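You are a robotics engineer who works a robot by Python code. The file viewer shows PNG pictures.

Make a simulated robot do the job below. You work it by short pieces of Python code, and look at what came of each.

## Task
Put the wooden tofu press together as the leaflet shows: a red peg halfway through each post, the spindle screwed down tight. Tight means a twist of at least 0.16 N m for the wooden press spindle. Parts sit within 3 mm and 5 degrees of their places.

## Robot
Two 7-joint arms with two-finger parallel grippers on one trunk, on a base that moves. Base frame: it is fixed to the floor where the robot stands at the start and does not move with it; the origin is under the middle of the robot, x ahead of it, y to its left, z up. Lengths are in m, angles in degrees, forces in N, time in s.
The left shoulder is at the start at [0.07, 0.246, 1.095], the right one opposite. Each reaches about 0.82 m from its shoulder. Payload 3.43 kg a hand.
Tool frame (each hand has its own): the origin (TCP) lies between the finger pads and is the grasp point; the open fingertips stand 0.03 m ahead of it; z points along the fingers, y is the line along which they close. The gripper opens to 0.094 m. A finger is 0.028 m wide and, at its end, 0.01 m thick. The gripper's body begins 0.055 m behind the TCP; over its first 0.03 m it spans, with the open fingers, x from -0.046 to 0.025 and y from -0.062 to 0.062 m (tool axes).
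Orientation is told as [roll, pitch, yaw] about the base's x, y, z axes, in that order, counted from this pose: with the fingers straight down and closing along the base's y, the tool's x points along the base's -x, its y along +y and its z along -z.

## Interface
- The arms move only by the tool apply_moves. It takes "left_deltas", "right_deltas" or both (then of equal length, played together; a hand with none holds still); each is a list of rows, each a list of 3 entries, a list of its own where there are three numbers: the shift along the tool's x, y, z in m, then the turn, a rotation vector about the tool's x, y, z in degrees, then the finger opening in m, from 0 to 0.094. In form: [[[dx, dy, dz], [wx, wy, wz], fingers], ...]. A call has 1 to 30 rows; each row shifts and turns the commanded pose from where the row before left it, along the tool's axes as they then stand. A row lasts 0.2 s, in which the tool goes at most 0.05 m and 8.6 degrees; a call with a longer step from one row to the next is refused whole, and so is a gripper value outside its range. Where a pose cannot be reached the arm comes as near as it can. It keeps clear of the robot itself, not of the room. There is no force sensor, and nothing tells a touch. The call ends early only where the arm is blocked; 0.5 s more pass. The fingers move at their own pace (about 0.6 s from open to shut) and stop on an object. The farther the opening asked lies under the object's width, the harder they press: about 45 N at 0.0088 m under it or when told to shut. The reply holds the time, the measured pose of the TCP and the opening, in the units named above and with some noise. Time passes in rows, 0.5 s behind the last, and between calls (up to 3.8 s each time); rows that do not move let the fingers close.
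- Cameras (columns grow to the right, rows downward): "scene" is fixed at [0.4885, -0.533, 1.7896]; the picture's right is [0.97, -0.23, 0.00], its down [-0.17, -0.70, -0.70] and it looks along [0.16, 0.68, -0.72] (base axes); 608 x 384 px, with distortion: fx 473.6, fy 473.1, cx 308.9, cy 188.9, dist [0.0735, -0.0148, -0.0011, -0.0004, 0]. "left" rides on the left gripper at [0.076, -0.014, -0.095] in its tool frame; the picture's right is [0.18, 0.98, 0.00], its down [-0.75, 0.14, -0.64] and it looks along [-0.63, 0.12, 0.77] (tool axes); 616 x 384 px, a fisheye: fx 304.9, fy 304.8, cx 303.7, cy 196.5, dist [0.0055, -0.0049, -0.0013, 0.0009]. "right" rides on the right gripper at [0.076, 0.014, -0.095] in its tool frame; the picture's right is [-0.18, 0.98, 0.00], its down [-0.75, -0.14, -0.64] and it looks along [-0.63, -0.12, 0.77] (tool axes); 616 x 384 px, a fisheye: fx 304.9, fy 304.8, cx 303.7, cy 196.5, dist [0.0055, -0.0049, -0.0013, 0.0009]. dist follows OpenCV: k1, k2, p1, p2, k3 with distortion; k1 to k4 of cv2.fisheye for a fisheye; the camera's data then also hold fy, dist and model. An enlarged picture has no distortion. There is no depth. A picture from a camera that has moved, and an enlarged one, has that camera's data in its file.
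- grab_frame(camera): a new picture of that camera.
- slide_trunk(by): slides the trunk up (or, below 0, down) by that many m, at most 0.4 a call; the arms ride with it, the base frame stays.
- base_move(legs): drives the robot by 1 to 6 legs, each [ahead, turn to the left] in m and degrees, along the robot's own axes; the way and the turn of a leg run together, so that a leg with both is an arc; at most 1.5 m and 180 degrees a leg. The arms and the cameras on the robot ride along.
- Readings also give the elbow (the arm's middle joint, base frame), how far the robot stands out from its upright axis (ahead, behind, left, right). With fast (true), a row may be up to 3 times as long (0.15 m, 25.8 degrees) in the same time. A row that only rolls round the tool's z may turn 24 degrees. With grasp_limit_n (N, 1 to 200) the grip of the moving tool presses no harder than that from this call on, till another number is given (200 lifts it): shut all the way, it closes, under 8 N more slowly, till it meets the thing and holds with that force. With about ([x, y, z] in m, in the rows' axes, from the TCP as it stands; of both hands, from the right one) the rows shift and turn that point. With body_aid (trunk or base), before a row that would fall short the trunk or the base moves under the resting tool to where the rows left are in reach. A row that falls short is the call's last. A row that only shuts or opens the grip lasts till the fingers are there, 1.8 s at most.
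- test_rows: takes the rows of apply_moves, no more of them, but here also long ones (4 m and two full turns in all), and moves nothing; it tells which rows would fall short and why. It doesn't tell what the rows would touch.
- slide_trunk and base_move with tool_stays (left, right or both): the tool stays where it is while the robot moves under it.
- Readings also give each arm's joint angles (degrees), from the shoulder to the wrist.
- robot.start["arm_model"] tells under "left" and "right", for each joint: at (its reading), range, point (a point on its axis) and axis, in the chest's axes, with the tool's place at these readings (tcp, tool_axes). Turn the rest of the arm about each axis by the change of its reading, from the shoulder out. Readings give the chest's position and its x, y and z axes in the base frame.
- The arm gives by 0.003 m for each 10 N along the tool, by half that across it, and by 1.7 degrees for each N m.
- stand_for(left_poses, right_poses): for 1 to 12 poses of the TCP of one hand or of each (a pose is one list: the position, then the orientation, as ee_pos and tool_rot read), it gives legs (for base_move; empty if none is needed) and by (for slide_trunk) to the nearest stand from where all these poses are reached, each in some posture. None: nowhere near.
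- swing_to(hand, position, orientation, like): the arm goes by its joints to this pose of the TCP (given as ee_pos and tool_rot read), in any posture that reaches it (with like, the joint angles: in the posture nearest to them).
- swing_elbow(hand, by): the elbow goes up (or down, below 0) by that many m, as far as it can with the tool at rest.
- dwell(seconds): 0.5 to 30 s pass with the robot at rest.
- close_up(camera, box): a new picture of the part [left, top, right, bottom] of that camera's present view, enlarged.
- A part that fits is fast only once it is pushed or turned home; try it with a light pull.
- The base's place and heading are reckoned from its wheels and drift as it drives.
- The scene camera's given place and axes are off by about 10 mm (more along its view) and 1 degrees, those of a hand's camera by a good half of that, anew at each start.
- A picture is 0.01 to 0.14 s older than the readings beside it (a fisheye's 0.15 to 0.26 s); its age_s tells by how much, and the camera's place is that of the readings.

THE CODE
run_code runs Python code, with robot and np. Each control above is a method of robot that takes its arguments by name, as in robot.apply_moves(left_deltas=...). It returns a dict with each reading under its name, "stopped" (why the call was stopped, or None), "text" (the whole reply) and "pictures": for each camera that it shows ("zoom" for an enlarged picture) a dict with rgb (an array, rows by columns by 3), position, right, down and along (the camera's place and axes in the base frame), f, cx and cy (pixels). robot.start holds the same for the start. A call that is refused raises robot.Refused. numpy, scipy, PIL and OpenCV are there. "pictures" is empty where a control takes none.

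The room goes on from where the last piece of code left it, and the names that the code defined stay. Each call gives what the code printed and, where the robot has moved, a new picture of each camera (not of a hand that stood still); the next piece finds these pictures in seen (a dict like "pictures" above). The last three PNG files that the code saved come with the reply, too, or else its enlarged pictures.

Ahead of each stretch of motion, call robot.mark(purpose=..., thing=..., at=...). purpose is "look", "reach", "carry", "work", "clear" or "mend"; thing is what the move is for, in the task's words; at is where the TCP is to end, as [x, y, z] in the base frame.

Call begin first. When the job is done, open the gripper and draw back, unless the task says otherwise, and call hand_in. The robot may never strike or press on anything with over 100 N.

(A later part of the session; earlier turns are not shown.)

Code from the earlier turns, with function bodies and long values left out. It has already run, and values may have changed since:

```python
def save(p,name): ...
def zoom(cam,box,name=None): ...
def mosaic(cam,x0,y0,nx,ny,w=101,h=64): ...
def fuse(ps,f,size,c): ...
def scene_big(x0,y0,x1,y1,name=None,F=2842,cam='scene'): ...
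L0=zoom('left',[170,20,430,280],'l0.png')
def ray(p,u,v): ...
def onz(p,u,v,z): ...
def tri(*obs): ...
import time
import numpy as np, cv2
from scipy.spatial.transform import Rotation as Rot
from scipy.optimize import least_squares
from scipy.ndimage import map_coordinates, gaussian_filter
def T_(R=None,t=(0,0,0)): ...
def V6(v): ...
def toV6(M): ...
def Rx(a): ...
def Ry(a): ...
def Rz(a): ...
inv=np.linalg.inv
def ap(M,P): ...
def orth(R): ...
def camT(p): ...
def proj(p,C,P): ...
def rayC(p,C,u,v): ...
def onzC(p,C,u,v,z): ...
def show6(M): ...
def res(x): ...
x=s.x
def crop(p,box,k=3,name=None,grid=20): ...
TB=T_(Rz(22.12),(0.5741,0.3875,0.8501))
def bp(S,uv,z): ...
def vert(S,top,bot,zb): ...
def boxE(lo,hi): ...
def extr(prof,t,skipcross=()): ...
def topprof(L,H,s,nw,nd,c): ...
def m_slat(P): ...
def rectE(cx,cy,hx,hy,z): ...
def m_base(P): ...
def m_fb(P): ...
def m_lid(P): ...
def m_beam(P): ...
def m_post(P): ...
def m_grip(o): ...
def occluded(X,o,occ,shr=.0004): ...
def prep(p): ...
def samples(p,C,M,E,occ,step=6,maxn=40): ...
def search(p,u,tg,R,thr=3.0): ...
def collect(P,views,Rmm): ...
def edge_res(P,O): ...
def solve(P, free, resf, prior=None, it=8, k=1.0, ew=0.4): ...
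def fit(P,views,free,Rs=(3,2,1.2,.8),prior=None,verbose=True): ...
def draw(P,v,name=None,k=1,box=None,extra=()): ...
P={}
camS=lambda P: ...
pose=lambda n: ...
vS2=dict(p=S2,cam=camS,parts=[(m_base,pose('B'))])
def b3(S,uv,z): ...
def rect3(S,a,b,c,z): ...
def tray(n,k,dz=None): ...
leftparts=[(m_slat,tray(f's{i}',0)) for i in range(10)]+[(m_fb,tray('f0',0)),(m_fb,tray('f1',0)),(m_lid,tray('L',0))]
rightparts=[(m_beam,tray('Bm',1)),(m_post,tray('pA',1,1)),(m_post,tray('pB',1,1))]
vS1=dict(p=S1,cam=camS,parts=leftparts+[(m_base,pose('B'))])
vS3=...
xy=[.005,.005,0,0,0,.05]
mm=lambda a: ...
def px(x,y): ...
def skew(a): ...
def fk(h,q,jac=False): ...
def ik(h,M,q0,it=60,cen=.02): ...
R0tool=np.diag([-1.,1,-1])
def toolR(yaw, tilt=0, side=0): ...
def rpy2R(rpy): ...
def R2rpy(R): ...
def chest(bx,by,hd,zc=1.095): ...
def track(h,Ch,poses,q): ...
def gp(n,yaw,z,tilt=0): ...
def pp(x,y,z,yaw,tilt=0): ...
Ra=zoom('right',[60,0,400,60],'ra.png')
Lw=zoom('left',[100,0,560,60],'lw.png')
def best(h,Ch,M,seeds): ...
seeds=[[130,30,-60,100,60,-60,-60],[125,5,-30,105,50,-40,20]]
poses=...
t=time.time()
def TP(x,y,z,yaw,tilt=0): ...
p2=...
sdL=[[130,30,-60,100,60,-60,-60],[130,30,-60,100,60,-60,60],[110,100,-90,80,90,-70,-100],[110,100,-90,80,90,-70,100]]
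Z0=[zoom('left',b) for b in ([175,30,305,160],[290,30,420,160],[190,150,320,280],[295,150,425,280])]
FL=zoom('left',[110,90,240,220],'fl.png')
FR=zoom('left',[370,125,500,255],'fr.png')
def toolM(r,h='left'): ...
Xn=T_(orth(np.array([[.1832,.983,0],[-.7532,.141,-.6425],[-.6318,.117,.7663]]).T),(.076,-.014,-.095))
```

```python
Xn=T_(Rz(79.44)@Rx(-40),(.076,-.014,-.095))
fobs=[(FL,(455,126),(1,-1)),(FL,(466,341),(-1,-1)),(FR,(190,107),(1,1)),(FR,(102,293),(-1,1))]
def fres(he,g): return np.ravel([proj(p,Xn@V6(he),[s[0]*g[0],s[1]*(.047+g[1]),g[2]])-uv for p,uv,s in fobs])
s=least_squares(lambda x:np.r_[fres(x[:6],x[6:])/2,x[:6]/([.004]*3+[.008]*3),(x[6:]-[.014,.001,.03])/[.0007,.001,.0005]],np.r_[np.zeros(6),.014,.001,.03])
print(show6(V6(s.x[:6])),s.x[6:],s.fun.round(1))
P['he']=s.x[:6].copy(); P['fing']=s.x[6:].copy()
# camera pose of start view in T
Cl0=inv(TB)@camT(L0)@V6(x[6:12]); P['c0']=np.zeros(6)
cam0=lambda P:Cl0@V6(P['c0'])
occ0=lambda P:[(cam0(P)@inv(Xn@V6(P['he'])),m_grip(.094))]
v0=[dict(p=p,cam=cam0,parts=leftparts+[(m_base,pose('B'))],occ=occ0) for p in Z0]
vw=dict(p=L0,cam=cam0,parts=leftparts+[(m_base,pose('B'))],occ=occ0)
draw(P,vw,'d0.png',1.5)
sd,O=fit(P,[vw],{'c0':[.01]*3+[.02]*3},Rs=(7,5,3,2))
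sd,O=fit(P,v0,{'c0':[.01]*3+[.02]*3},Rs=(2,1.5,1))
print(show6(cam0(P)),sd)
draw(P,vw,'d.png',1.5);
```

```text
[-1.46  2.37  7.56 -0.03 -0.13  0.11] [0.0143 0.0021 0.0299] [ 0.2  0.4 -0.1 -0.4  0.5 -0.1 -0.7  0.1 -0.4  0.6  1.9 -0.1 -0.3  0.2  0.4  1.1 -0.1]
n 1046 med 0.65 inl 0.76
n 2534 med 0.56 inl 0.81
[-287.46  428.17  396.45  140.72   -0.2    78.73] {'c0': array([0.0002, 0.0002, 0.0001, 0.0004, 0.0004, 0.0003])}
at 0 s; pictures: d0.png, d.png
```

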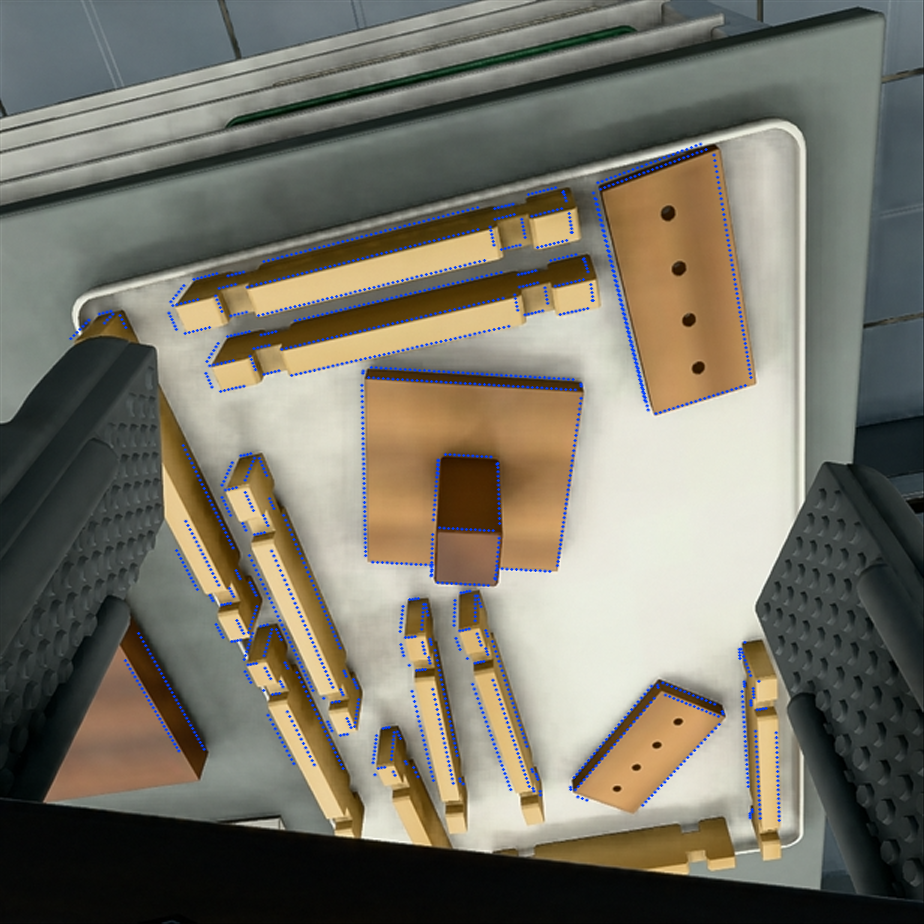

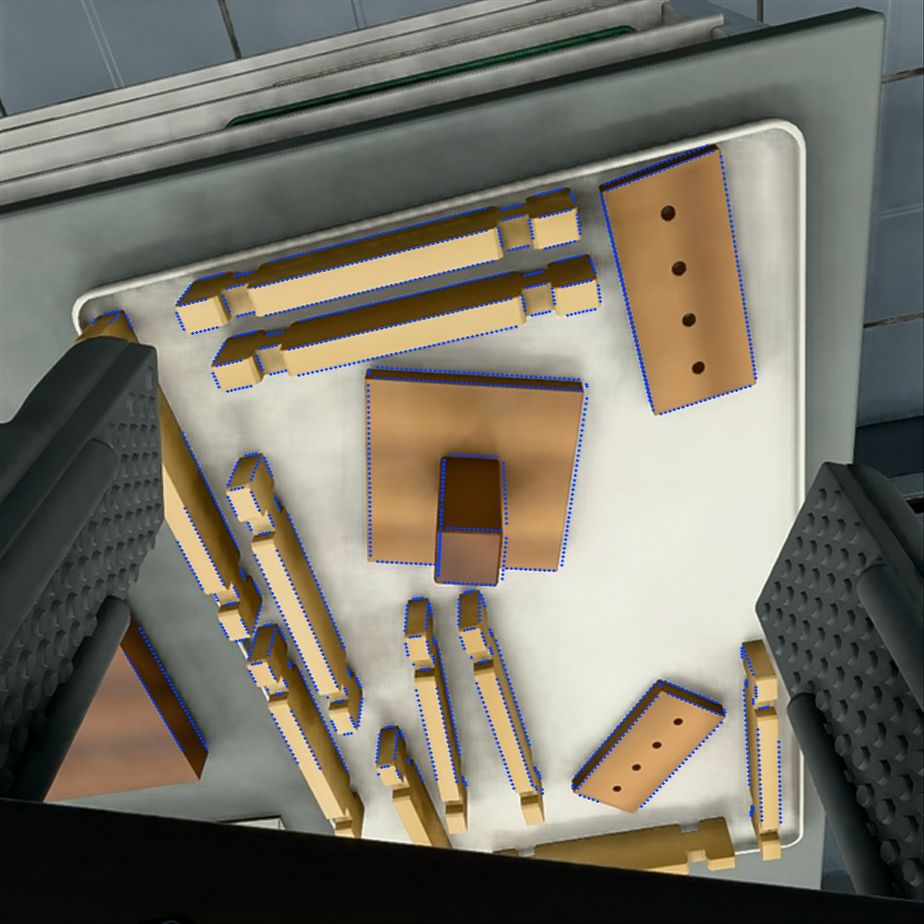

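```python
P['L'][2]=-.025
leftparts[-1]=(m_lid,pose('L'))
for v in v0+[vw,vS1]: v['parts']=leftparts+[(m_base,pose('B'))]
free={n:xy for n in [f's{i}' for i in range(10)]+['f0','f1','Bm','pA','pB']}
free.update(L=[.005,.005,.005,0,0,.05],fb=[.002]*3,lid=[.002,.002,.002,.01],beam=[.002]*6,post=[.002]*10,cs=[.03]*6,base=[.003,0,.003,.003,.003,.003],slat=[.002]*6,zt=[.002,.002],c0=[.01]*3+[.02]*3)
sd,O=fit(P,v0+[vS1,vS2,vS3],free,Rs=(3,2,1.2,.8))
for n in sd: print(n,(P[n]*1000).round(1),(sd[n]*1000).round(1))
print(show6(cam0(P)@inv(Xn@V6(P['he']))), show6(inv(TB)@toolM(robot.start)))
draw(P,v0[1],'d.png',1.5);draw(P,v0[2],'d2.png',1.5);draw(P,vS1,'d3.png',3,(290,260,600,530));
```

```text
n 6528 med 0.33 inl 0.95
s0 [ -181.4   364.3   -24.5     0.      0.  -1541.3] [0.2 0.2 0.  0.  0.  0.7]
s1 [ -153.    369.4   -24.5     0.      0.  -1546.9] [0.2 0.2 0.  0.  0.  0.7]
s2 [-92.3 236.5 -24.5   0.    0.   33.2] [0.1 0.1 0.  0.  0.  1.1]
s3 [ -9.8 274.3 -24.5   0.    0.   28.8] [0.1 0.1 0.  0.  0.  0.8]
s4 [ 99.  244.5 -24.5   0.    0.   32. ] [0.2 0.1 0.  0.  0.  1.2]
s5 [196.5 296.5 -24.5   0.    0.   60.4] [0.2 0.2 0.  0.  0.  1.4]
s6 [ 97.7 328.9 -24.5   0.    0.  -70.7] [0.2 0.2 0.  0.  0.  1. ]
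s7 [ 98.7 370.7 -24.5   0.    0.   59.9] [0.2 0.2 0.  0.  0.  0.8]
s8 [168.9 529.5 -24.5   0.    0.   28.5] [0.2 0.2 0.  0.  0.  1.2]
s9 [  256.4   420.4   -24.5     0.      0.  -1532.6] [0.2 0.3 0.  0.  0.  1.8]
f0 [-138.6  495.4  -24.5    0.     0.   138.1] [0.2 0.2 0.  0.  0.  1.6]
f1 [ 159.8  455.5  -24.5    0.     0.  5612.6] [0.2 0.2 0.  0.  0.  2.1]
Bm [  43.1 -385.4  -24.5    0.     0.   -92.4] [0.8 0.8 0.  0.  0.  0.5]
pA [  58.4 -493.5  -11.5    0.     0.  3049.6] [0.9 0.6 0.  0.  0.  0.7]
pB [ 257.2 -555.1  -11.5    0.     0.  1475.2] [1.2 0.6 0.  0.  0.  1.2]
L [ -65.5  381.   -24.3    0.     0.  -260.4] [0.2 0.2 0.2 0.  0.  1.2]
fb [106.6  49.9  11.3] [0.1 0.1 0.1]
lid [105.1  12.4  29.6  82.3] [0.1 0.2 0.1 0.2]
beam [315.4  47.6  29.5  27.4  17.3 128. ] [0.6 0.1 0.2 0.2 0.2 0.3]
post [ 29.8  34.3 142.7  16.2  25.7  24.1  60.8 179.1  11.7  12.1] [0.2 0.1 0.3 0.2 0.1 0.3 0.2 0.4 0.3 0.3]
cs [ 6.7  5.8  9.2  4.2 -5.4  1.9] [0.6 0.5 0.7 0.4 0.5 0.3]
base [219.7 330.   25.8  17.4  27.1 128. ] [0.2 0.  0.2 0.2 0.3 0.2]
slat [173.5  12.1  35.7  61.1  13.3   9.4] [0.1 0.  0.1 0.  0.1 0.1]
zt [-25.7 -25. ] [0.1 1.7]
c0 [-5.9 -1.4 -1.1 -3.2  7.4  0.8] [0.5 0.3 0.3 0.6 0.7 0.5]
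[-219.17  416.88  304.39  179.92   -0.73  158.35] [-212.43  418.82  307.2   180.      0.    157.88]
at 0 s; pictures: d.png, d2.png, d3.png
```

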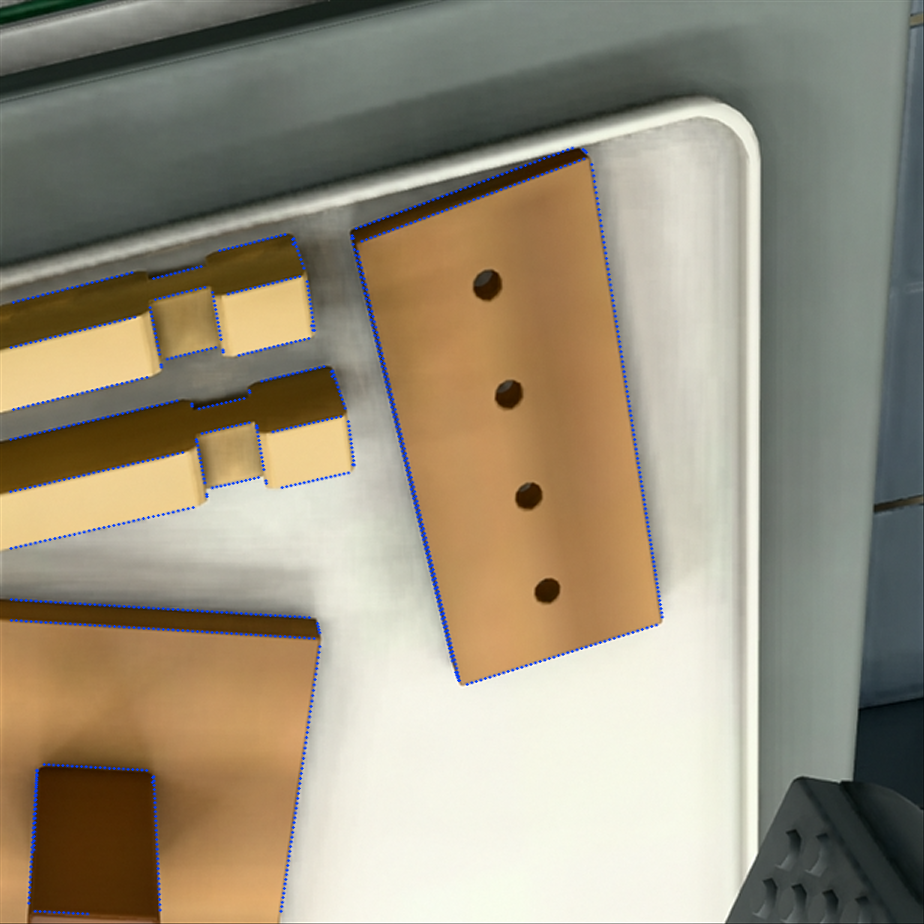

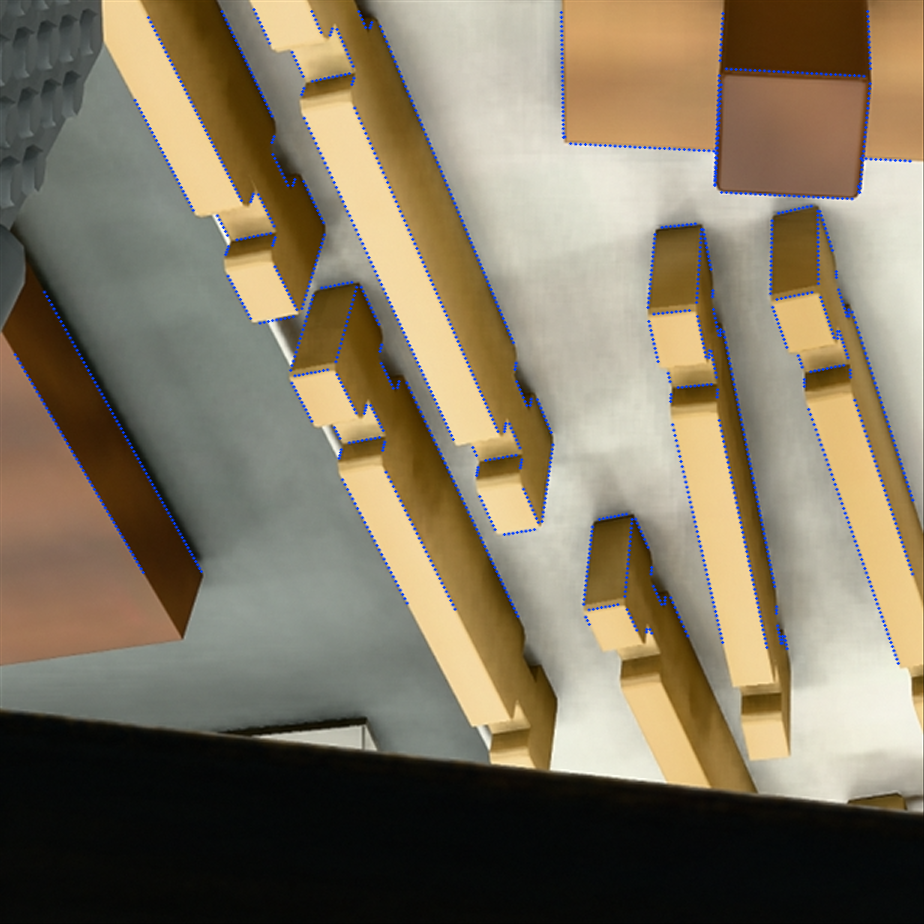

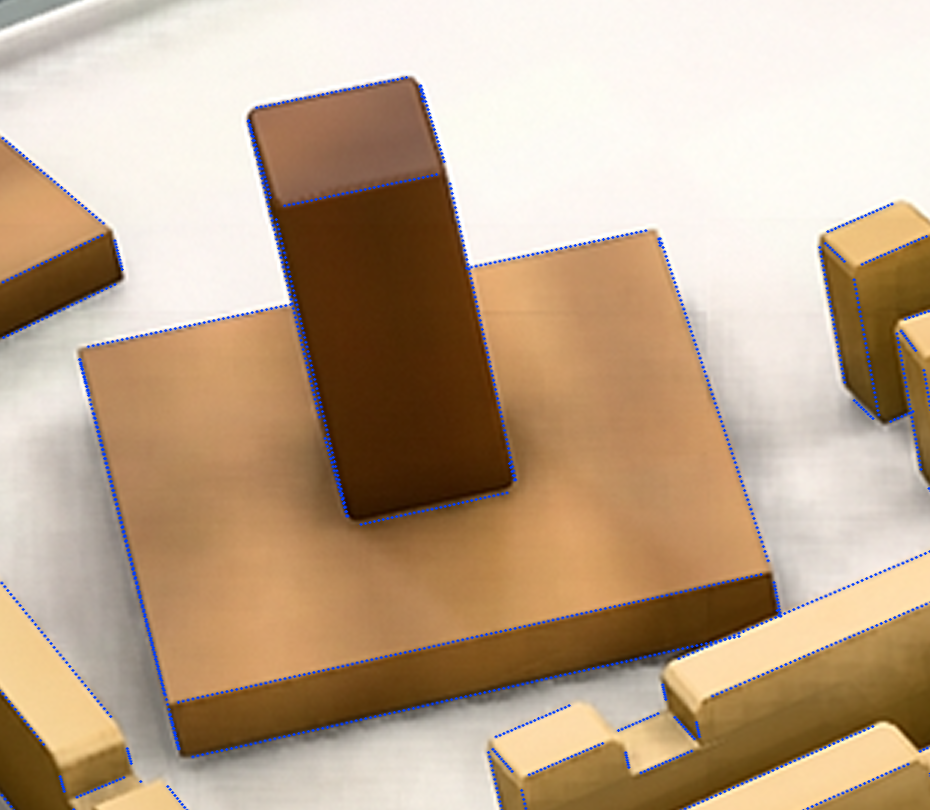

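```python
def onx(p,C,u,v,x):
    o,d=rayC(p,C,u,v); return o+d*(x-o[0])/d[0]
Xc=Xn@V6(P['he'])
for uv in [(455,126),(420,123),(370,120),(330,155),(277,221),(200,226),(130,285),(80,345),(0,412),(385,243),(405,262)]: print(uv,mm(onx(FL,Xc,*uv,.014)))
for uv in [(190,107),(232,112),(280,140),(345,245),(410,268),(460,335),(510,400),(616,515),(265,236),(233,265)]: print(uv,mm(onx(FR,Xc,*uv,.014)))
```

```text
(455, 126) [ 14.  -49.4  30.7]
(420, 123) [ 14.  -53.   29.9]
(370, 120) [ 14.  -57.9  28.5]
(330, 155) [ 14.  -58.8  18.7]
(277, 221) [ 14.  -58.3   3.7]
(200, 226) [ 14.  -63.8   0.7]
(130, 285) [ 14.  -64.6 -10.3]
(80, 345) [ 14.  -63.9 -19.3]
(0, 412) [ 14.  -64.7 -28.2]
(385, 243) [ 14.  -48.3   2.9]
(405, 262) [ 14.  -45.6   0.1]
(190, 107) [14.  49.2 30.4]
(232, 112) [14.  54.8 31. ]
(280, 140) [14.  59.  25.7]
(345, 245) [14.  57.9  4.2]
(410, 268) [14.  64.   1.7]
(460, 335) [14.  63.9 -8.9]
(510, 400) [ 14.   64.1 -17.9]
(616, 515) [ 14.   66.  -30.9]
(265, 236) [14.  48.8  3.4]
(233, 265) [14.  43.1 -2.9]
at 0 s; pictures: none, as the robot has not moved
```

```python
lib4=r'''
class St: pass
G=St(); G.log=[]; G.shots=[]
def toolM(r,h='left'): return T_(rpy2R(r[h+'_tool_rot']),r[h+'_ee_pos'])
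def chestM(r): return T_(orth(np.array(r['chest axes']).T),r['chest position'])
def fkM(r,h='left'): return chestM(r)@fk(h,r[h+'_joint angles'])
def TP(x,y,z,yaw,tilt=0,side=0): return T_(toolR(yaw,tilt,side),(x,y,z))
def up(M,dz,dx=0,dy=0): return T_(None,(dx,dy,dz))@M
def cur(): return G.ST@G.K
def tp6(M):
    e=Rot.from_matrix(M[:3,:3]@R0tool.T).as_euler('xyz',degrees=True); return np.r_[M[:3,3]*1000,e[2],-e[1],e[0]].round(2)
def interp(A,B,s):
    rv=Rot.from_matrix(A[:3,:3].T@B[:3,:3]).as_rotvec()
    return T_(A[:3,:3]@Rot.from_rotvec(rv*s).as_matrix(),A[:3,3]+(B[:3,3]-A[:3,3])*s)
def plan(wps,start=None,o0=None,win=.5):
    # wps: (pose in T, opening or None, speed m/s[, deg/s]); smoothed, 0.2 s rows
    A=cur() if start is None else start; o=G.o if o0 is None else o0; dt=.02
    pos=[A[:3,3]];qs=[Rot.from_matrix(A[:3,:3]).as_quat()];os=[o]
    for w in wps:
        B,o1,v=w[:3]; wv=w[3] if len(w)>3 else 40; o1=o if o1 is None else o1
        rv=Rot.from_matrix(A[:3,:3].T@B[:3,:3]).as_rotvec()
        n=max(1,int(np.ceil(max(np.linalg.norm(B[:3,3]-A[:3,3])/v,np.degrees(np.linalg.norm(rv))/wv)/dt)))
        s=np.arange(1,n+1)/n
        pos+=list(A[:3,3]+(B[:3,3]-A[:3,3])*s[:,None]); os+=[o1]*n
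        for q in (Rot.from_matrix(A[:3,:3])*Rot.from_rotvec(rv*s[:,None])).as_quat(): qs.append(q if q@qs[-1]>0 else -q)
        A=B;o=o1
    k=max(1,int(round(win/dt))); D=np.c_[np.array(pos),np.array(qs)]
    D=np.r_[np.repeat(D[:1],k-1,0),D,np.repeat(D[-1:],k-1,0)]; os=[os[0]]*(k//2)+os+[os[-1]]*k
    D=np.stack([np.convolve(D[:,i],np.ones(k)/k,'valid') for i in range(7)],1)
    n=int(np.ceil((len(D)-1)/10)); out=[]
    for j in range(1,n+1):
        t=(len(D)-1)*j/n; d=np.array([np.interp(t,np.arange(len(D)),D[:,i]) for i in range(7)])
        out.append((T_(Rot.from_quat(d[3:]).as_matrix(),d[:3]),os[min(int(t),len(os)-1)]))
    return out
def torows(seq,start=None):
    A=cur() if start is None else start; rows=[]
    for B,o in seq:
        D=inv(A)@B; rows.append([[float(a) for a in D[:3,3]],[float(a) for a in np.degrees(Rot.from_matrix(D[:3,:3]).as_rotvec())],float(o)]); A=B
    return rows
def test(seq):
    rows=torows(seq)
    if len(rows)>30:
        k=int(np.ceil(len(rows)/30)); rows=torows(seq[k-1:-1:k]+[seq[-1]])
    return robot.test_rows(left_deltas=rows)['text']
def run(seq,check=True,quiet=False,**kw):
    if check:
        t=test(seq)
        if 'every row is in reach' not in t: raise RuntimeError(t)
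    rows=torows(seq); nb=int(np.ceil(len(rows)/30)); cut=np.linspace(0,len(rows),nb+1).round().astype(int)
    for a,b in zip(cut[:-1],cut[1:]):
        r=robot.apply_moves(left_deltas=rows[a:b],**kw); G.r=r
        if r['stopped']:
            print(r['text']); G.K=toolM(r); raise RuntimeError('stopped: '+str(r['stopped']))
        G.K=inv(G.ST)@seq[b-1][0]; G.o=seq[b-1][1]
        G.log.append((G.stand,G.K.copy(),{k:v for k,v in r.items() if k!='pictures'}))
    if not quiet: status()
    return r
def status():
    r=G.r; e=lambda M:np.r_[(G.ST[:3,:3]@(M[:3,3]-G.K[:3,3]))*1000,np.degrees(G.ST[:3,:3]@Rot.from_matrix(M[:3,:3]@G.K[:3,:3].T).as_rotvec())].round(2)
    print('t',r['clock'],'cmd',tp6(cur()),'open',r['left_opening'],'\n  read-cmd',e(toolM(r)),'fk-cmd',e(fkM(r)),'\n  q',r['left_joint angles'],'chest',r['chest position'])
def go(wps,win=.5,**kw): return run(plan(wps,win=win),**kw)
def mark(purpose,thing,M): robot.mark(purpose=purpose,thing=thing,at=[round(float(a),4) for a in (inv(G.ST)@M)[:3,3]])
def Xc(P): return Xn@V6(P['he'])
TILES=[(x,y,x+150,y+150) for y in (0,135) for x in (110,245,380)]
def shot(tiles=TILES):
    ps=[zoom('left',b) for b in tiles]; full=robot.grab_frame(camera='left')['pictures']['left']
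    s=dict(ps=ps,full=full,K=G.K.copy(),r={k:v for k,v in G.r.items() if k!='pictures'},stand=G.stand,id=len(G.shots),C0=cur()@Xc(P),o=G.r['left_opening'])
    s['key']='c%d'%(s['id']+1); P[s['key']]=np.zeros(6); G.shots.append(s); return s
def shotcam(s): return lambda P:s['C0']@V6(P[s['key']])
def shotviews(s,parts,held=None,occ=None):
    cam=shotcam(s); parts=list(parts)
    if held: parts.append((held[0],lambda P:cam(P)@inv(Xc(P))@V6(P[held[1]])@held[2]))
    oc=lambda P:[(cam(P)@inv(Xc(P)),m_grip(s['o']+.002))]+(occ or [])
    s['views']=[dict(p=p,cam=cam,parts=parts,occ=oc,step=9) for p in s['ps']]; s['vfull']=dict(p=s['full'],cam=cam,parts=parts,occ=oc,step=4)
    return s['views']
def shottool(s): return shotcam(s)(P)@inv(Xc(P))
def sheet(s,name='d.png',k=.8):
    ims=[draw(P,v,None,k) for v in s['views']]; n=3 if len(ims)>4 else 2
    while len(ims)%n: ims.append(ims[0]*0)
    save(np.vstack([np.hstack(ims[i:i+n]) for i in range(0,len(ims),n)]),name)
'''
open('lib4.py','w').write(lib4); exec(lib4)
G.r=robot.start; G.K=toolM(robot.start); G.o=.094; G.stand=0
M0=cam0(P)@inv(Xc(P)); t6=tp6(M0)
G.ST=TP(*M0[:3,3],t6[3])@inv(G.K); print(show6(G.ST))
G.shots.append(dict(ps=Z0,K=G.K.copy(),r=robot.start,stand=0,id=0,C0=Cl0,key='c0',o=.094))
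b=G.ST[:2,3]; hd=show6(G.ST)[5]; d=np.array([-.562,.33])-b; h1=np.degrees(np.arctan2(d[1],d[0]))-180
legs=[[0,float(h1-hd)],[-float(np.linalg.norm(d)),0],[0,float(-90-h1)]]; print(legs)
mark('reach','floor board',TP(P['f0'][0],P['f0'][1],.007,8))
r=robot.base_move(legs=legs); print(r['text']); G.r=r
```

```text
[-679.88 -148.54 -852.91    0.      0.    -21.65]
[[0, -82.18783384896895], [-0.49284476906054653, 0], [0, 13.837833848968941]]
clock: 7.6
left_ee_pos: [0.6649, 0.5172, 1.1578]
left_tool_rot: [0.0, 0.1, -69.2]
left_opening: 0.094
left_joint angles: [169.6, 20.2, -72.8, 73.5, 35.6, -101.6, -42.7]
left_elbow: [0.3309, 0.4917, 1.3524]
right_ee_pos: [-0.2138, -0.1459, 1.1364]
right_tool_rot: [-0.1, 0.1, -69.2]
right_opening: 0.0938
right_joint angles: [153.2, -7.5, -29.1, 77.0, 49.4, -99.2, 4.1]
right_elbow: [-0.1927, 0.1871, 1.3406]
trunk travel left (down, up): [-0.675, 0.165]
robot x, y, heading: [-0.0644, 0.4767, -69.2]
stands out: [0.574, 0.272, 0.758, 0.425]
chest position: [-0.0608, 0.4757, 1.0954]
chest axes: [[0.3551, -0.9348, 0.0], [0.9348, 0.3551, -0.0005], [0.0005, 0.0002, 1.0]]
at 8 s; pictures: scene, right, left
```

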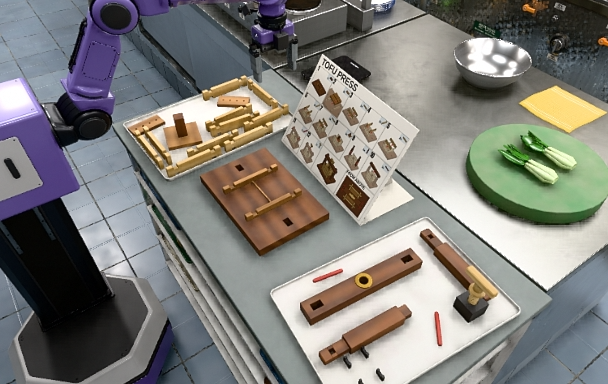

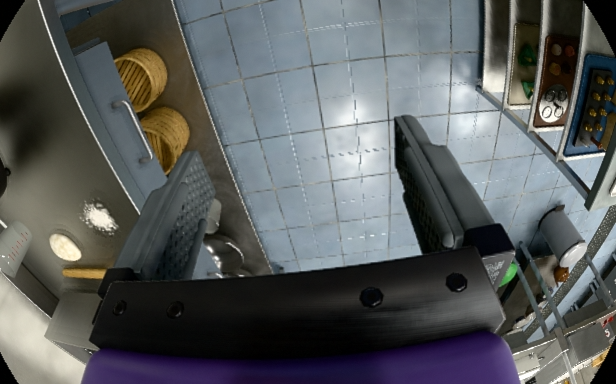

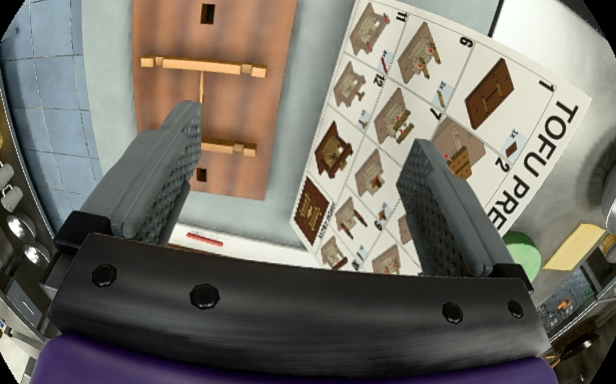

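```python
G.stand=1; G.K=toolM(r)
s=shot([(120,0,240,120),(200,0,320,120),(170,100,290,220)])
basep=[(m_base,pose('B'))]
vs=shotviews(s,basep)
draw(P,s['vfull'],'d0.png',1.5)
fr={s['key']:[.02]*3+[.03]*3}
fit(P,[s['vfull']],fr,Rs=(12,8,5,3))
sd,O=fit(P,vs,fr,Rs=(3,2,1.2,.8)); print(sd)
print(tp6(shottool(s)),tp6(cur())); sheet(s,k=1)
p=seen['right']; print([mm(ap(G.ST,[0,0,0]))]); print([mm(ap(G.ST,rayC(p,camT(p),u,v)[0])) for u,v in [(0,0)]])
```

```text
n 244 med 0.59 inl 0.82
n 452 med 0.27 inl 0.96
{'c2': array([0.0006, 0.0007, 0.0003, 0.0016, 0.0012, 0.0011])}
[125.84  96.28 306.5  -89.76  -0.92   0.38] [128.93  86.87 304.89 -90.85  -0.1    0.  ]
[array([-679.9, -148.5, -852.9])]
[array([-916.8, -130.6,  379.6])]
at 8 s; pictures: d0.png, d.png
```

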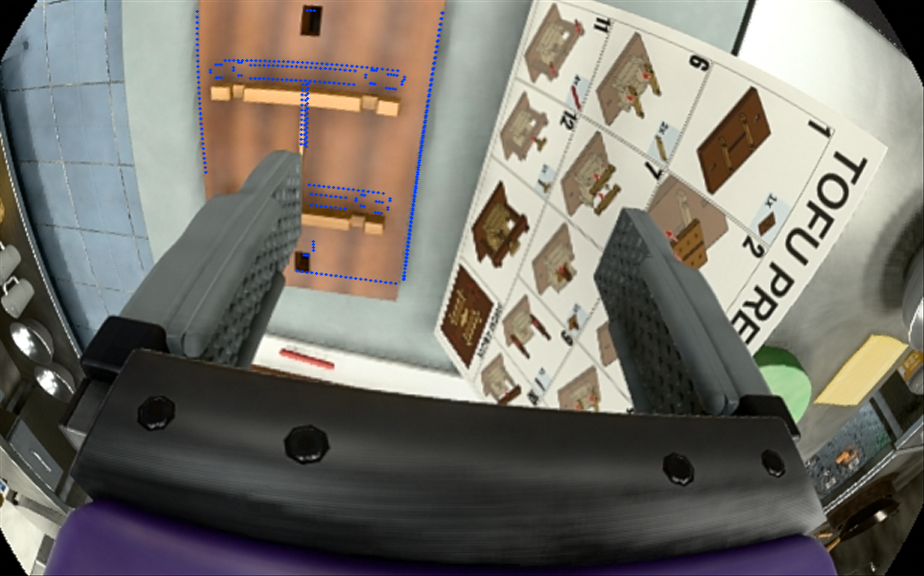

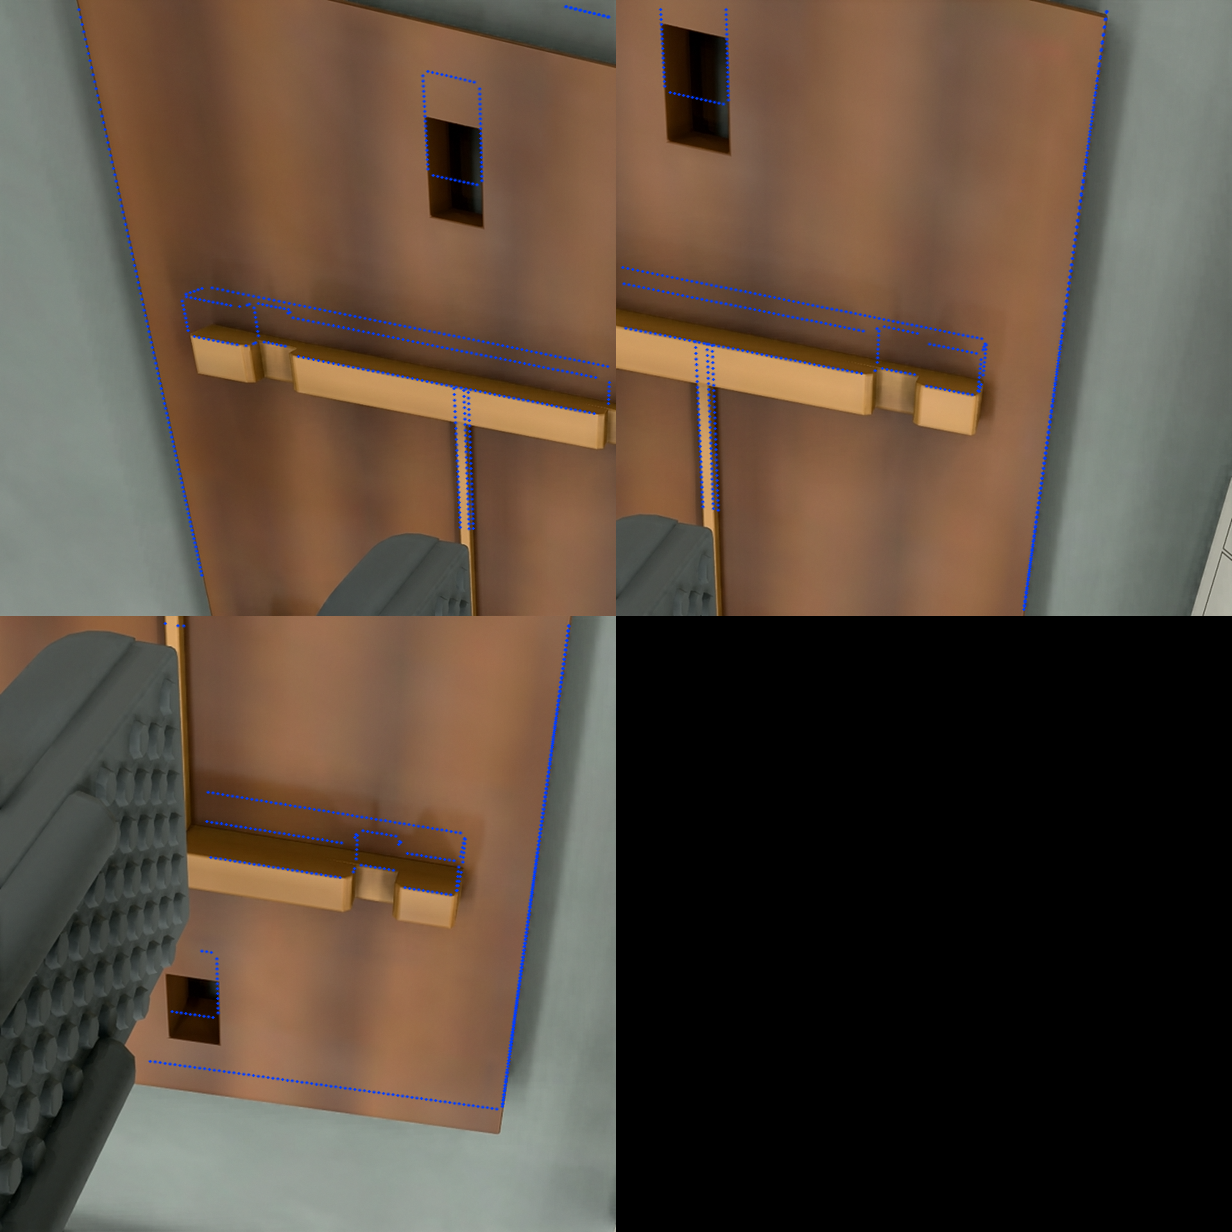

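```python
def coarse(s,views,rng=.02,st=.002,zr=(0,)):
    k=s['key']; C=shotcam(s)(P); best_=(-1,None); data=[]
    for v in views:
        p=v['p']; g=prep(p); gx=np.stack([cv2.Sobel(gaussian_filter(c,1.5),cv2.CV_32F,1,0) for c in g]); gy=np.stack([cv2.Sobel(gaussian_filter(c,1.5),cv2.CV_32F,0,1) for c in g])
        ms=[(m(P),f(P)) for m,f in v['parts']]; occ=[(M,B) for (E,B),M in ms]+v['occ'](P)
        for (E,B),M in ms:
            idx,ts,u,tg=samples(p,C,M,E,occ,8)
            if len(idx): data.append((p,gx,gy,ap(M,E[idx,0]+(E[idx,1]-E[idx,0])*ts[:,None]),tg))
    for dz in zr:
      for dx in np.arange(-rng,rng+1e-6,st):
        for dy in np.arange(-rng,rng+1e-6,st):
            C2=up(C,dz,dx,dy); sc=0
            for p,gx,gy,X,tg in data:
                u=proj(p,C2,X).round().astype(int); h,w=gx.shape[1:]; ok=(u[:,0]>=0)&(u[:,0]<w)&(u[:,1]>=0)&(u[:,1]<h); u=u[ok];t=tg[ok]
                sc+=np.minimum(np.linalg.norm(-gx[:,u[:,1],u[:,0]]*t[:,1]+gy[:,u[:,1],u[:,0]]*t[:,0],axis=0),40).sum()
            if sc>best_[0]: best_=(sc,C2,(dx,dy,dz))
    P[k][:]=toV6(inv(s['C0'])@best_[1]); return best_[2]
print(coarse(s,vs))
sd,O=fit(P,vs,fr,Rs=(3,2,1.2,.8)); print(sd)
print(tp6(shottool(s)),tp6(cur())); sheet(s,k=.8)
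```

```text
(np.float64(-1.734723475976807e-17), np.float64(0.011999999999999972), 0)
n 751 med 0.46 inl 0.95
{'c2': array([0.0005, 0.0004, 0.0002, 0.0007, 0.001 , 0.0008])}
[126.24 109.16 305.7  -89.73  -0.74   0.28] [128.93  86.87 304.89 -90.85  -0.1    0.  ]
at 8 s; pictures: d.png
```

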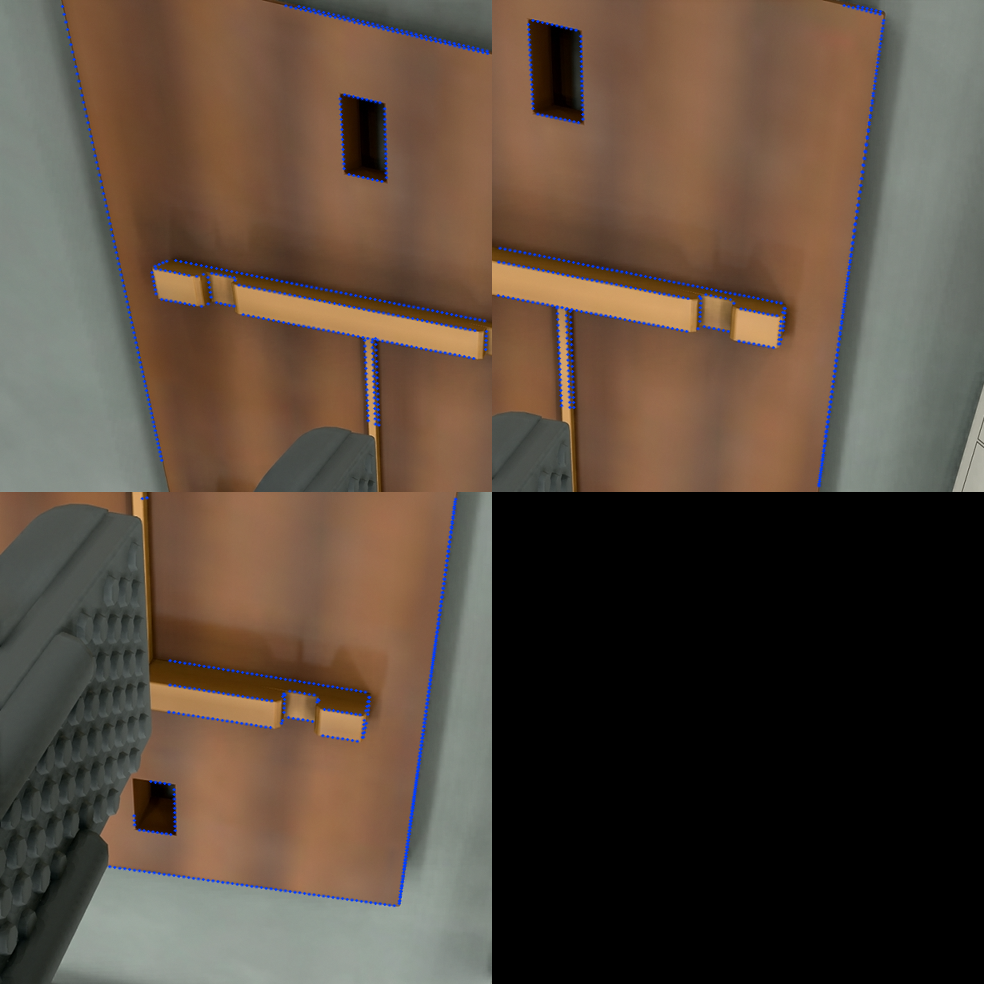

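```python
lib5=r'''
def calib(src='K',verbose=True,sig=(.0005,.0017)):
    S=[s for s in G.shots if s.get('ok',True)]; st=sorted({s['stand'] for s in S})
    def tool(s): return {'K':lambda:s['K'],'r':lambda:toolM(s['r']),'fk':lambda:fkM(s['r'])}[src]()
    Cs_=[shotcam(s)(P) for s in S]; Ts=[tool(s) for s in S]
    x0=list(P['he'])+list(P['fing'])+[0]
    for k in st:
        i=[j for j,s in enumerate(S) if s['stand']==k][-1]; M=Cs_[i]@inv(Xc(P))@inv(Ts[i]); M=T_(Rz(show6(M)[5]),(0,0,0)); M[:3,3]=(Cs_[i]@inv(Xc(P)))[:3,3]-M[:3,:3]@Ts[i][:3,3]
        x0+=list(M[:3,3])+[show6(M)[5]]
    def STk(x,k): a=x[10+4*st.index(k):]; return T_(Rz(a[3]),a[:3])
    def errs(x):
        X=Xn@V6(x[:6]); out=[]
        for s,C,Tl in zip(S,Cs_,Ts):
            C=C.copy(); C[:3,3]*=1+x[9]; A=STk(x,s['stand'])@Tl; B=C@inv(X)
            out.append(np.r_[B[:3,3]-A[:3,3],Rot.from_matrix(B[:3,:3]@A[:3,:3].T).as_rotvec()])
        return np.array(out)
    def res(x):
        r=[(errs(x)/([sig[0]]*3+[sig[1]]*3)).ravel(),fres(x[:6],x[6:9])/3,x[:6]/([.006]*3+[.01]*3),(x[6:9]-[.014,.0015,.03])/[.0007,.001,.0006],[x[9]/.008]]
        X=Xn@V6(x[:6])
        for H in G.heldobs:   # part mid-plane pose in camera frame: y=0, normal along y
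            M=X@H; n=M[:3,1]*np.sign(M[1,1]); r.append([M[1,3]/.0003,n[0]/.003,n[2]/.008])
        z=[STk(x,k)[2,3] for k in st]; r.append((np.array(z)-np.mean(z))/.0004)
        return np.concatenate(r)
    s_=least_squares(res,x0,loss='soft_l1',x_scale=[.001]*10+[.001,.001,.001,.1]*len(st)); x=s_.x
    if verbose:
        print('he',show6(V6(x[:6])),'fing',x[6:9],'scale',round(x[9],4),'+-',np.sqrt(inv(s_.jac.T@s_.jac)[9,9]).round(4)); e=errs(x); print(np.c_[e[:,:3]*1000,np.degrees(e[:,3:])].round(2)[-verbose:])
    return x,STk(x,G.stand) if G.stand in st else None,errs(x)
G.heldobs=[]
def boxpts(lo,hi,d=.004):
    ax=[np.linspace(a,b,max(2,int(np.ceil((b-a)/d))+1)) for a,b in zip(lo,hi)]
    Q=np.stack(np.meshgrid(*ax,indexing='ij'),-1).reshape(-1,3)
    return Q[(np.isclose(Q,lo)|np.isclose(Q,hi)).any(1)]
_gp={}
def grippts(o):
    o=round(o,4)
    if o not in _gp:
        Q=[]
        for sg in (1,-1):
            for lo,hi,d in [((-.014,o/2,.002),(.014,o/2+.0115,.0302),.004),((-.0145,o/2,-.04),(.0145,o/2+.0175,.002),.006),((-.018,o/2-.01,-.056),(.018,o/2+.024,-.04),.008)]:
                Q.append(boxpts(lo,hi,d)*[1,sg,1])
        Q+=[boxpts((-.046,-.062,-.085),(.025,.062,-.055),.01),boxpts((-.055,-.05,-.19),(.04,.05,-.085),.015),boxpts((.04,-.045,-.135),(.105,.02,-.075),.012)]
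        _gp[o]=np.concatenate(Q)
    return _gp[o]
def sdist(X,M,B):
    x=ap(inv(M),X); best=np.full(len(X),9.)
    for lo,hi in B:
        q=np.maximum(lo-x,x-hi); best=np.minimum(best,np.linalg.norm(np.maximum(q,0),axis=1)+np.minimum(q.max(1),0))
    return best
def world(skip=()):
    W={n:(f(P),m(P)[1]) for n,(m,f) in PARTS.items() if n not in skip}; W.update({n:v for n,v in FIXED.items() if n not in skip}); return W
def clearance(seq,skip=(),held=None,lim=.008,sub=3):
    W=world(skip); out={}; A=cur(); o0=G.o
    hp=None if held is None else ap(held[1],np.concatenate([boxpts(lo,hi) for lo,hi in held[0]]))
    for i,(B,o) in enumerate(seq):
        for a in np.arange(1,sub+1)/sub:
            M=interp(A,B,a)
            for tag,Q in (('grip',grippts(max(o,G.hw if held else 0))),('held',hp)):
                if Q is None: continue
                X=ap(M,Q)
                for n,(Mw,Bw) in W.items():
                    if sdist(M[None,:3,3],Mw,Bw)[0]>.25: continue
                    d=sdist(X,Mw,Bw).min()
                    if d<lim and d<out.get((tag,n),(9,))[0]/1000: out[(tag,n)]=(round(float(d)*1000,1),i)
                    elif d<lim and (tag,n) not in out: out[(tag,n)]=(round(float(d)*1000,1),i)
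        A=B
    print('rows',len(seq),'clear',out); return out
'''
open('lib5.py','w').write(lib5); exec(lib5)
PARTS={f's{i}':leftparts[i] for i in range(10)}; PARTS.update(f0=leftparts[10],f1=leftparts[11],L=leftparts[12],Bm=rightparts[0],pA=rightparts[1],pB=rightparts[2],B=basep[0])
C0_=cam0(P)
print('rim',[mm(onzC(L0,C0_,u,v,-.018)) for u,v in [(533,150),(533,300),(533,520),(400,108),(100,185)]])
def rim(cx,cy,yaw,hx=.239,hy=.166): return (T_(Rz(yaw),(cx,cy,0)),np.array([((-hx,-hy,-.03),(hx,-hy+.005,-.017)),((-hx,hy-.005,-.03),(hx,hy,-.017)),((-hx,-hy,-.03),(-hx+.005,hy,-.017)),((hx-.005,-hy,-.03),(hx,hy,-.017))]))
FIXED={'table':(np.eye(4),np.array([((-.228,-.66,-.8),(.39,.575,-.025))])),'rimL':rim(.042,.389,1.5,.245,.166),'rimR':rim(.074,-.456,-5.2,.245,.166),
 'leaf':(T_(Rz(-2.3)@Ry(32),(.173,-.022,-.025)),np.array([((0,-.21,0),(.004,.21,.3))])),
 'holder':(T_(Rz(-5.2),(.204,-.568,0)),np.array([((-.025,-.025,-.025),(.025,.025,.014)),((-.02,-.02,.014),(.02,.02,.06)),((-.01,-.04,.06),(.01,.04,.1))]))}
x,ST,e=calib(verbose=5); P['he'][:]=x[:6]; G.ST=ST; print(tp6(cur()),tp6(shottool(s)))
def ppose(n): return PARTS[n][1](P)
def yawof(M): return np.degrees(np.arctan2(M[1,0],M[0,0]))
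M=ppose('f1'); Gf=TP(M[0,3],M[1,3],-.0257+.0055+.03,yawof(M))
seq=plan([(up(Gf,.06),.064,.2)]); clearance(seq); print(test(seq)); 
clearance([(Gf,.064)],skip=['f1']);
```

```text
rim [array([-157.1,  546.7,  -18. ]), array([-47.1, 549.9, -18. ]), array([208.5, 557.2, -18. ]), array([-198.6,  464.4,  -18. ]), array([-191.8,  261.2,  -18. ])]
he [-2.19  3.68  8.81  0.6   0.13  0.23] fing [0.0141 0.0018 0.03  ] scale -0.0001 +- 0.008
[[ 0.    0.   -0.25 -0.06  0.09  0.  ]
 [-0.   -0.    0.25 -0.03 -0.12 -0.  ]]
[126.26 109.96 306.29 -89.81  -0.1    0.  ] [126.27 109.98 306.57 -89.81  -0.07   0.12]
rows 13 clear {}
every row is in reach
rows 1 clear {('grip', 'table'): (4.6, 0)}
at 8 s; pictures: scene
```

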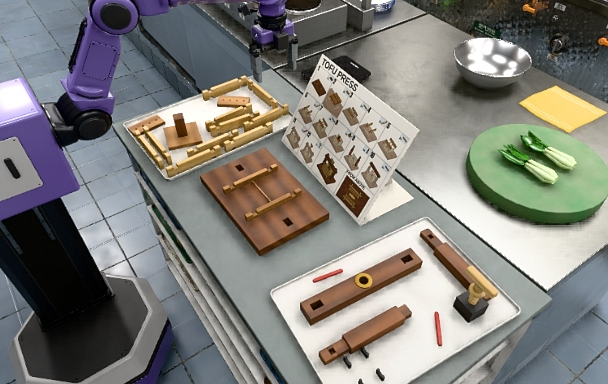

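```python
def allparts(near=None,rad=.35):
    c=cur()[:3,3] if near is None else near
    return [v for n,v in PARTS.items() if np.linalg.norm(v[1](P)[:2,3]-c[:2])<rad+(.1 if n=='B' else 0)]
def rimocc(): return [FIXED['rimL'],FIXED['rimR'],FIXED['holder'],FIXED['leaf']]
def measure(free={},held=None,tiles=TILES,Rs=(3,2,1.2,.8),sg=(.002,.004),name='d.png',parts=None):
    s=shot(tiles); vs=shotviews(s,parts or allparts(),held,rimocc())
    fr={s['key']:[sg[0]]*3+[sg[1]]*3}; fr.update(free)
    sd,O=fit(P,vs,fr,Rs=Rs); s['sd']=sd; s['O']=O
    M=shottool(s); print('seen',tp6(M),'seen-cmd',(tp6(M)-tp6(cur())).round(2),'sd',mm(sd[s['key']]))
    if name: sheet(s,name,.7)
    return s
mark('reach','floor board',Gf)
run(seq)
s=measure()
```

```text
t 10.7 cmd [159.83 455.49  69.8  -38.42  -0.     0.  ] open 0.064 
  read-cmd [ 1.06  1.07 -1.31 -0.05  0.42 -0.09] fk-cmd [ 2.08  0.16  0.07 -0.11  0.3  -0.05] 
  q [151.5, 61.7, -121.1, 77.8, 83.0, -85.1, -66.0] chest [-0.0609, 0.4756, 1.095]
n 689 med 0.29 inl 0.98
seen [161.69 455.49  68.4  -38.75  -0.17  -0.53] seen-cmd [ 1.86  0.   -1.4  -0.33 -0.17 -0.53] sd [0.2 0.2 0.1 1.1 0.9 0.6]
at 11 s; pictures: scene, left, d.png
```

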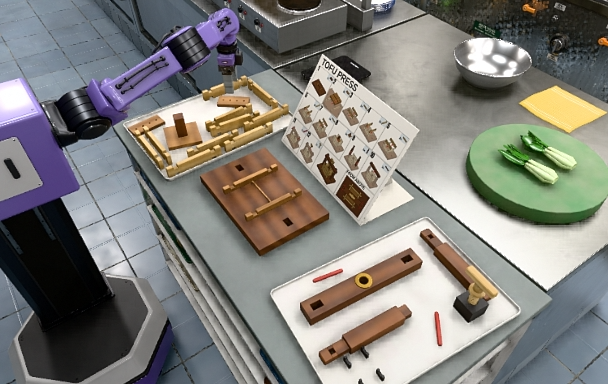

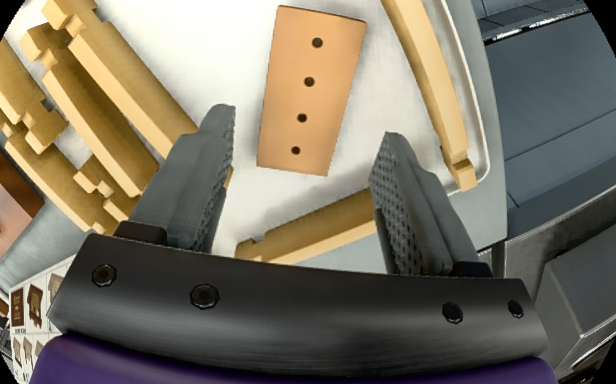

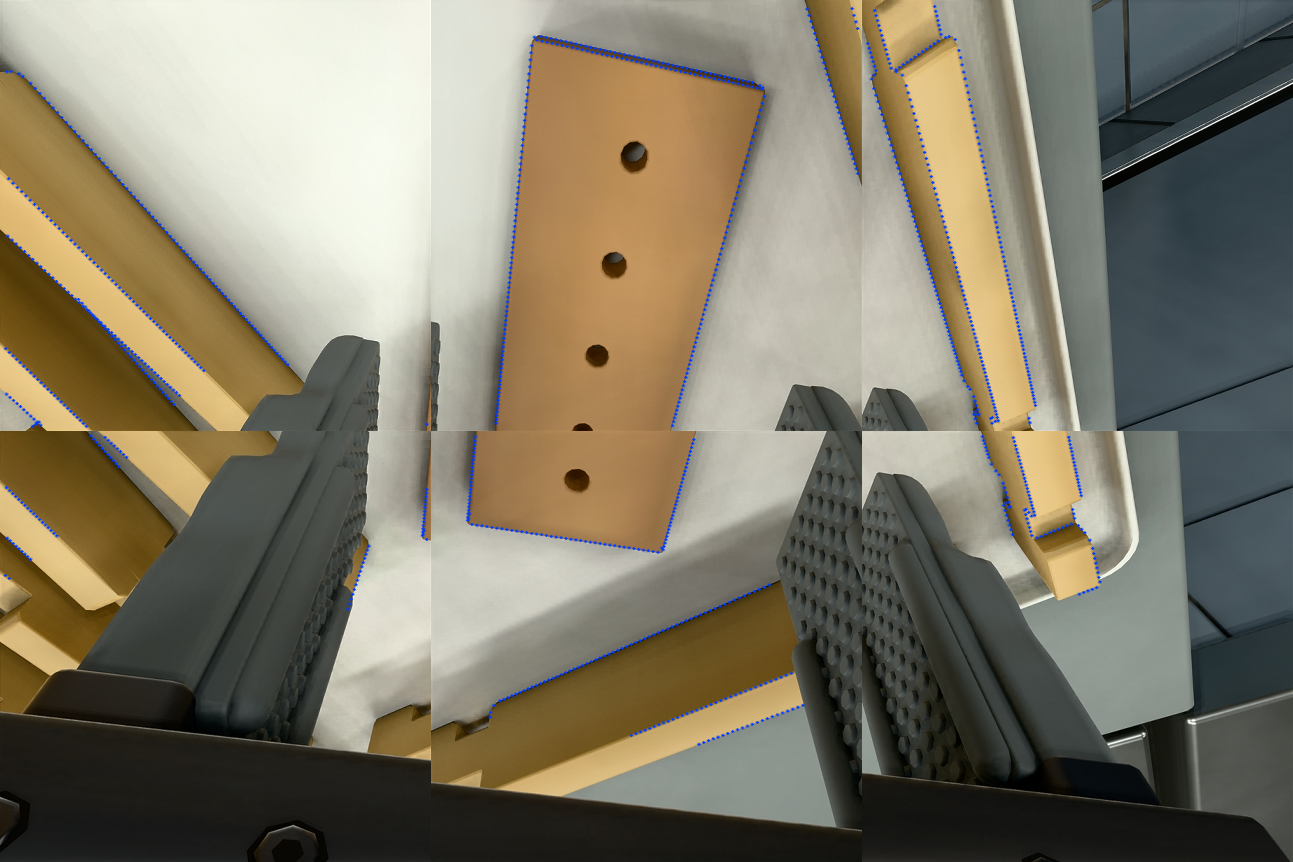

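```python
def sync(s,rot=True):
    G.E=inv(G.ST@s['K'])@shottool(s)
    if not rot: G.E[:3,:3]=np.eye(3)
def loc(M): return M@inv(G.E)
def grip(o,**kw):
    r=robot.apply_moves(left_deltas=[[[0,0,0],[0,0,0],o]],**kw); G.r=r; G.o=o; G.hw=r['left_opening']
    G.log.append((G.stand,G.K.copy(),{k:v for k,v in r.items() if k!='pictures'})); print('grip',r['left_opening'],r['stopped'],'t',r['clock']); return r
for src in ('K','r','fk'): x,ST,e=calib(src,verbose=5)
x,ST,e=calib('r',verbose=0); P['he'][:]=x[:6]; G.ST=ST
sync(s)
go([(loc(up(Gf,.02)),.062,.1),(loc(Gf),.062,.06)])
grip(0)
status()
```

```text
he [-2.1   3.93  7.99  0.64  0.11  0.1 ] fing [0.0142 0.0021 0.03  ] scale -0.0027 +- 0.0026
[[ 0.    0.   -0.08  0.04  0.03  0.  ]
 [-0.09  0.23  0.63 -0.05 -0.24  0.24]
 [ 0.09 -0.23 -0.41 -0.23  0.38 -0.09]]
he [-2.11  3.84  7.78  0.6   0.1   0.16] fing [0.0142 0.0021 0.03  ] scale 0.0012 +- 0.0024
[[ 0.    0.   -0.16  0.01  0.08 -0.  ]
 [-0.04  0.17  0.46 -0.01 -0.19  0.14]
 [ 0.04 -0.17 -0.2  -0.19  0.02 -0.1 ]]
he [-2.17  3.93  8.12  0.65  0.13  0.09] fing [0.0142 0.002  0.03  ] scale -0.0029 +- 0.0027
[[ 0.   -0.   -0.14  0.01  0.05 -0.  ]
 [-0.1   0.23  1.22 -0.03 -0.26  0.18]
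 [ 0.1  -0.23 -0.42 -0.14  0.08 -0.07]]
t 12.3 cmd [158.84 455.18  11.5  -38.24   0.19   0.46] open 0.0618 
  read-cmd [ 0.98  0.66  2.3  -0.33  0.   -0.05] fk-cmd [ 2.11 -0.16  2.12 -0.31 -0.02  0.01] 
  q [150.7, 65.7, -115.6, 78.5, 81.9, -76.4, -69.9] chest [-0.0625, 0.4755, 1.0941]
grip 0.0001 None t 13.1
t 13.1 cmd [158.84 455.18  11.5  -38.24   0.19   0.46] open 0.0001 
  read-cmd [-0.1  -0.21  1.   -0.13  0.1  -0.05] fk-cmd [ 1.88 -0.73  2.14 -0.03  0.07 -0.18] 
  q [150.5, 65.6, -115.4, 78.6, 81.6, -76.2, -70.0] chest [-0.0623, 0.475, 1.0939]
at 13 s; pictures: scene, left
```

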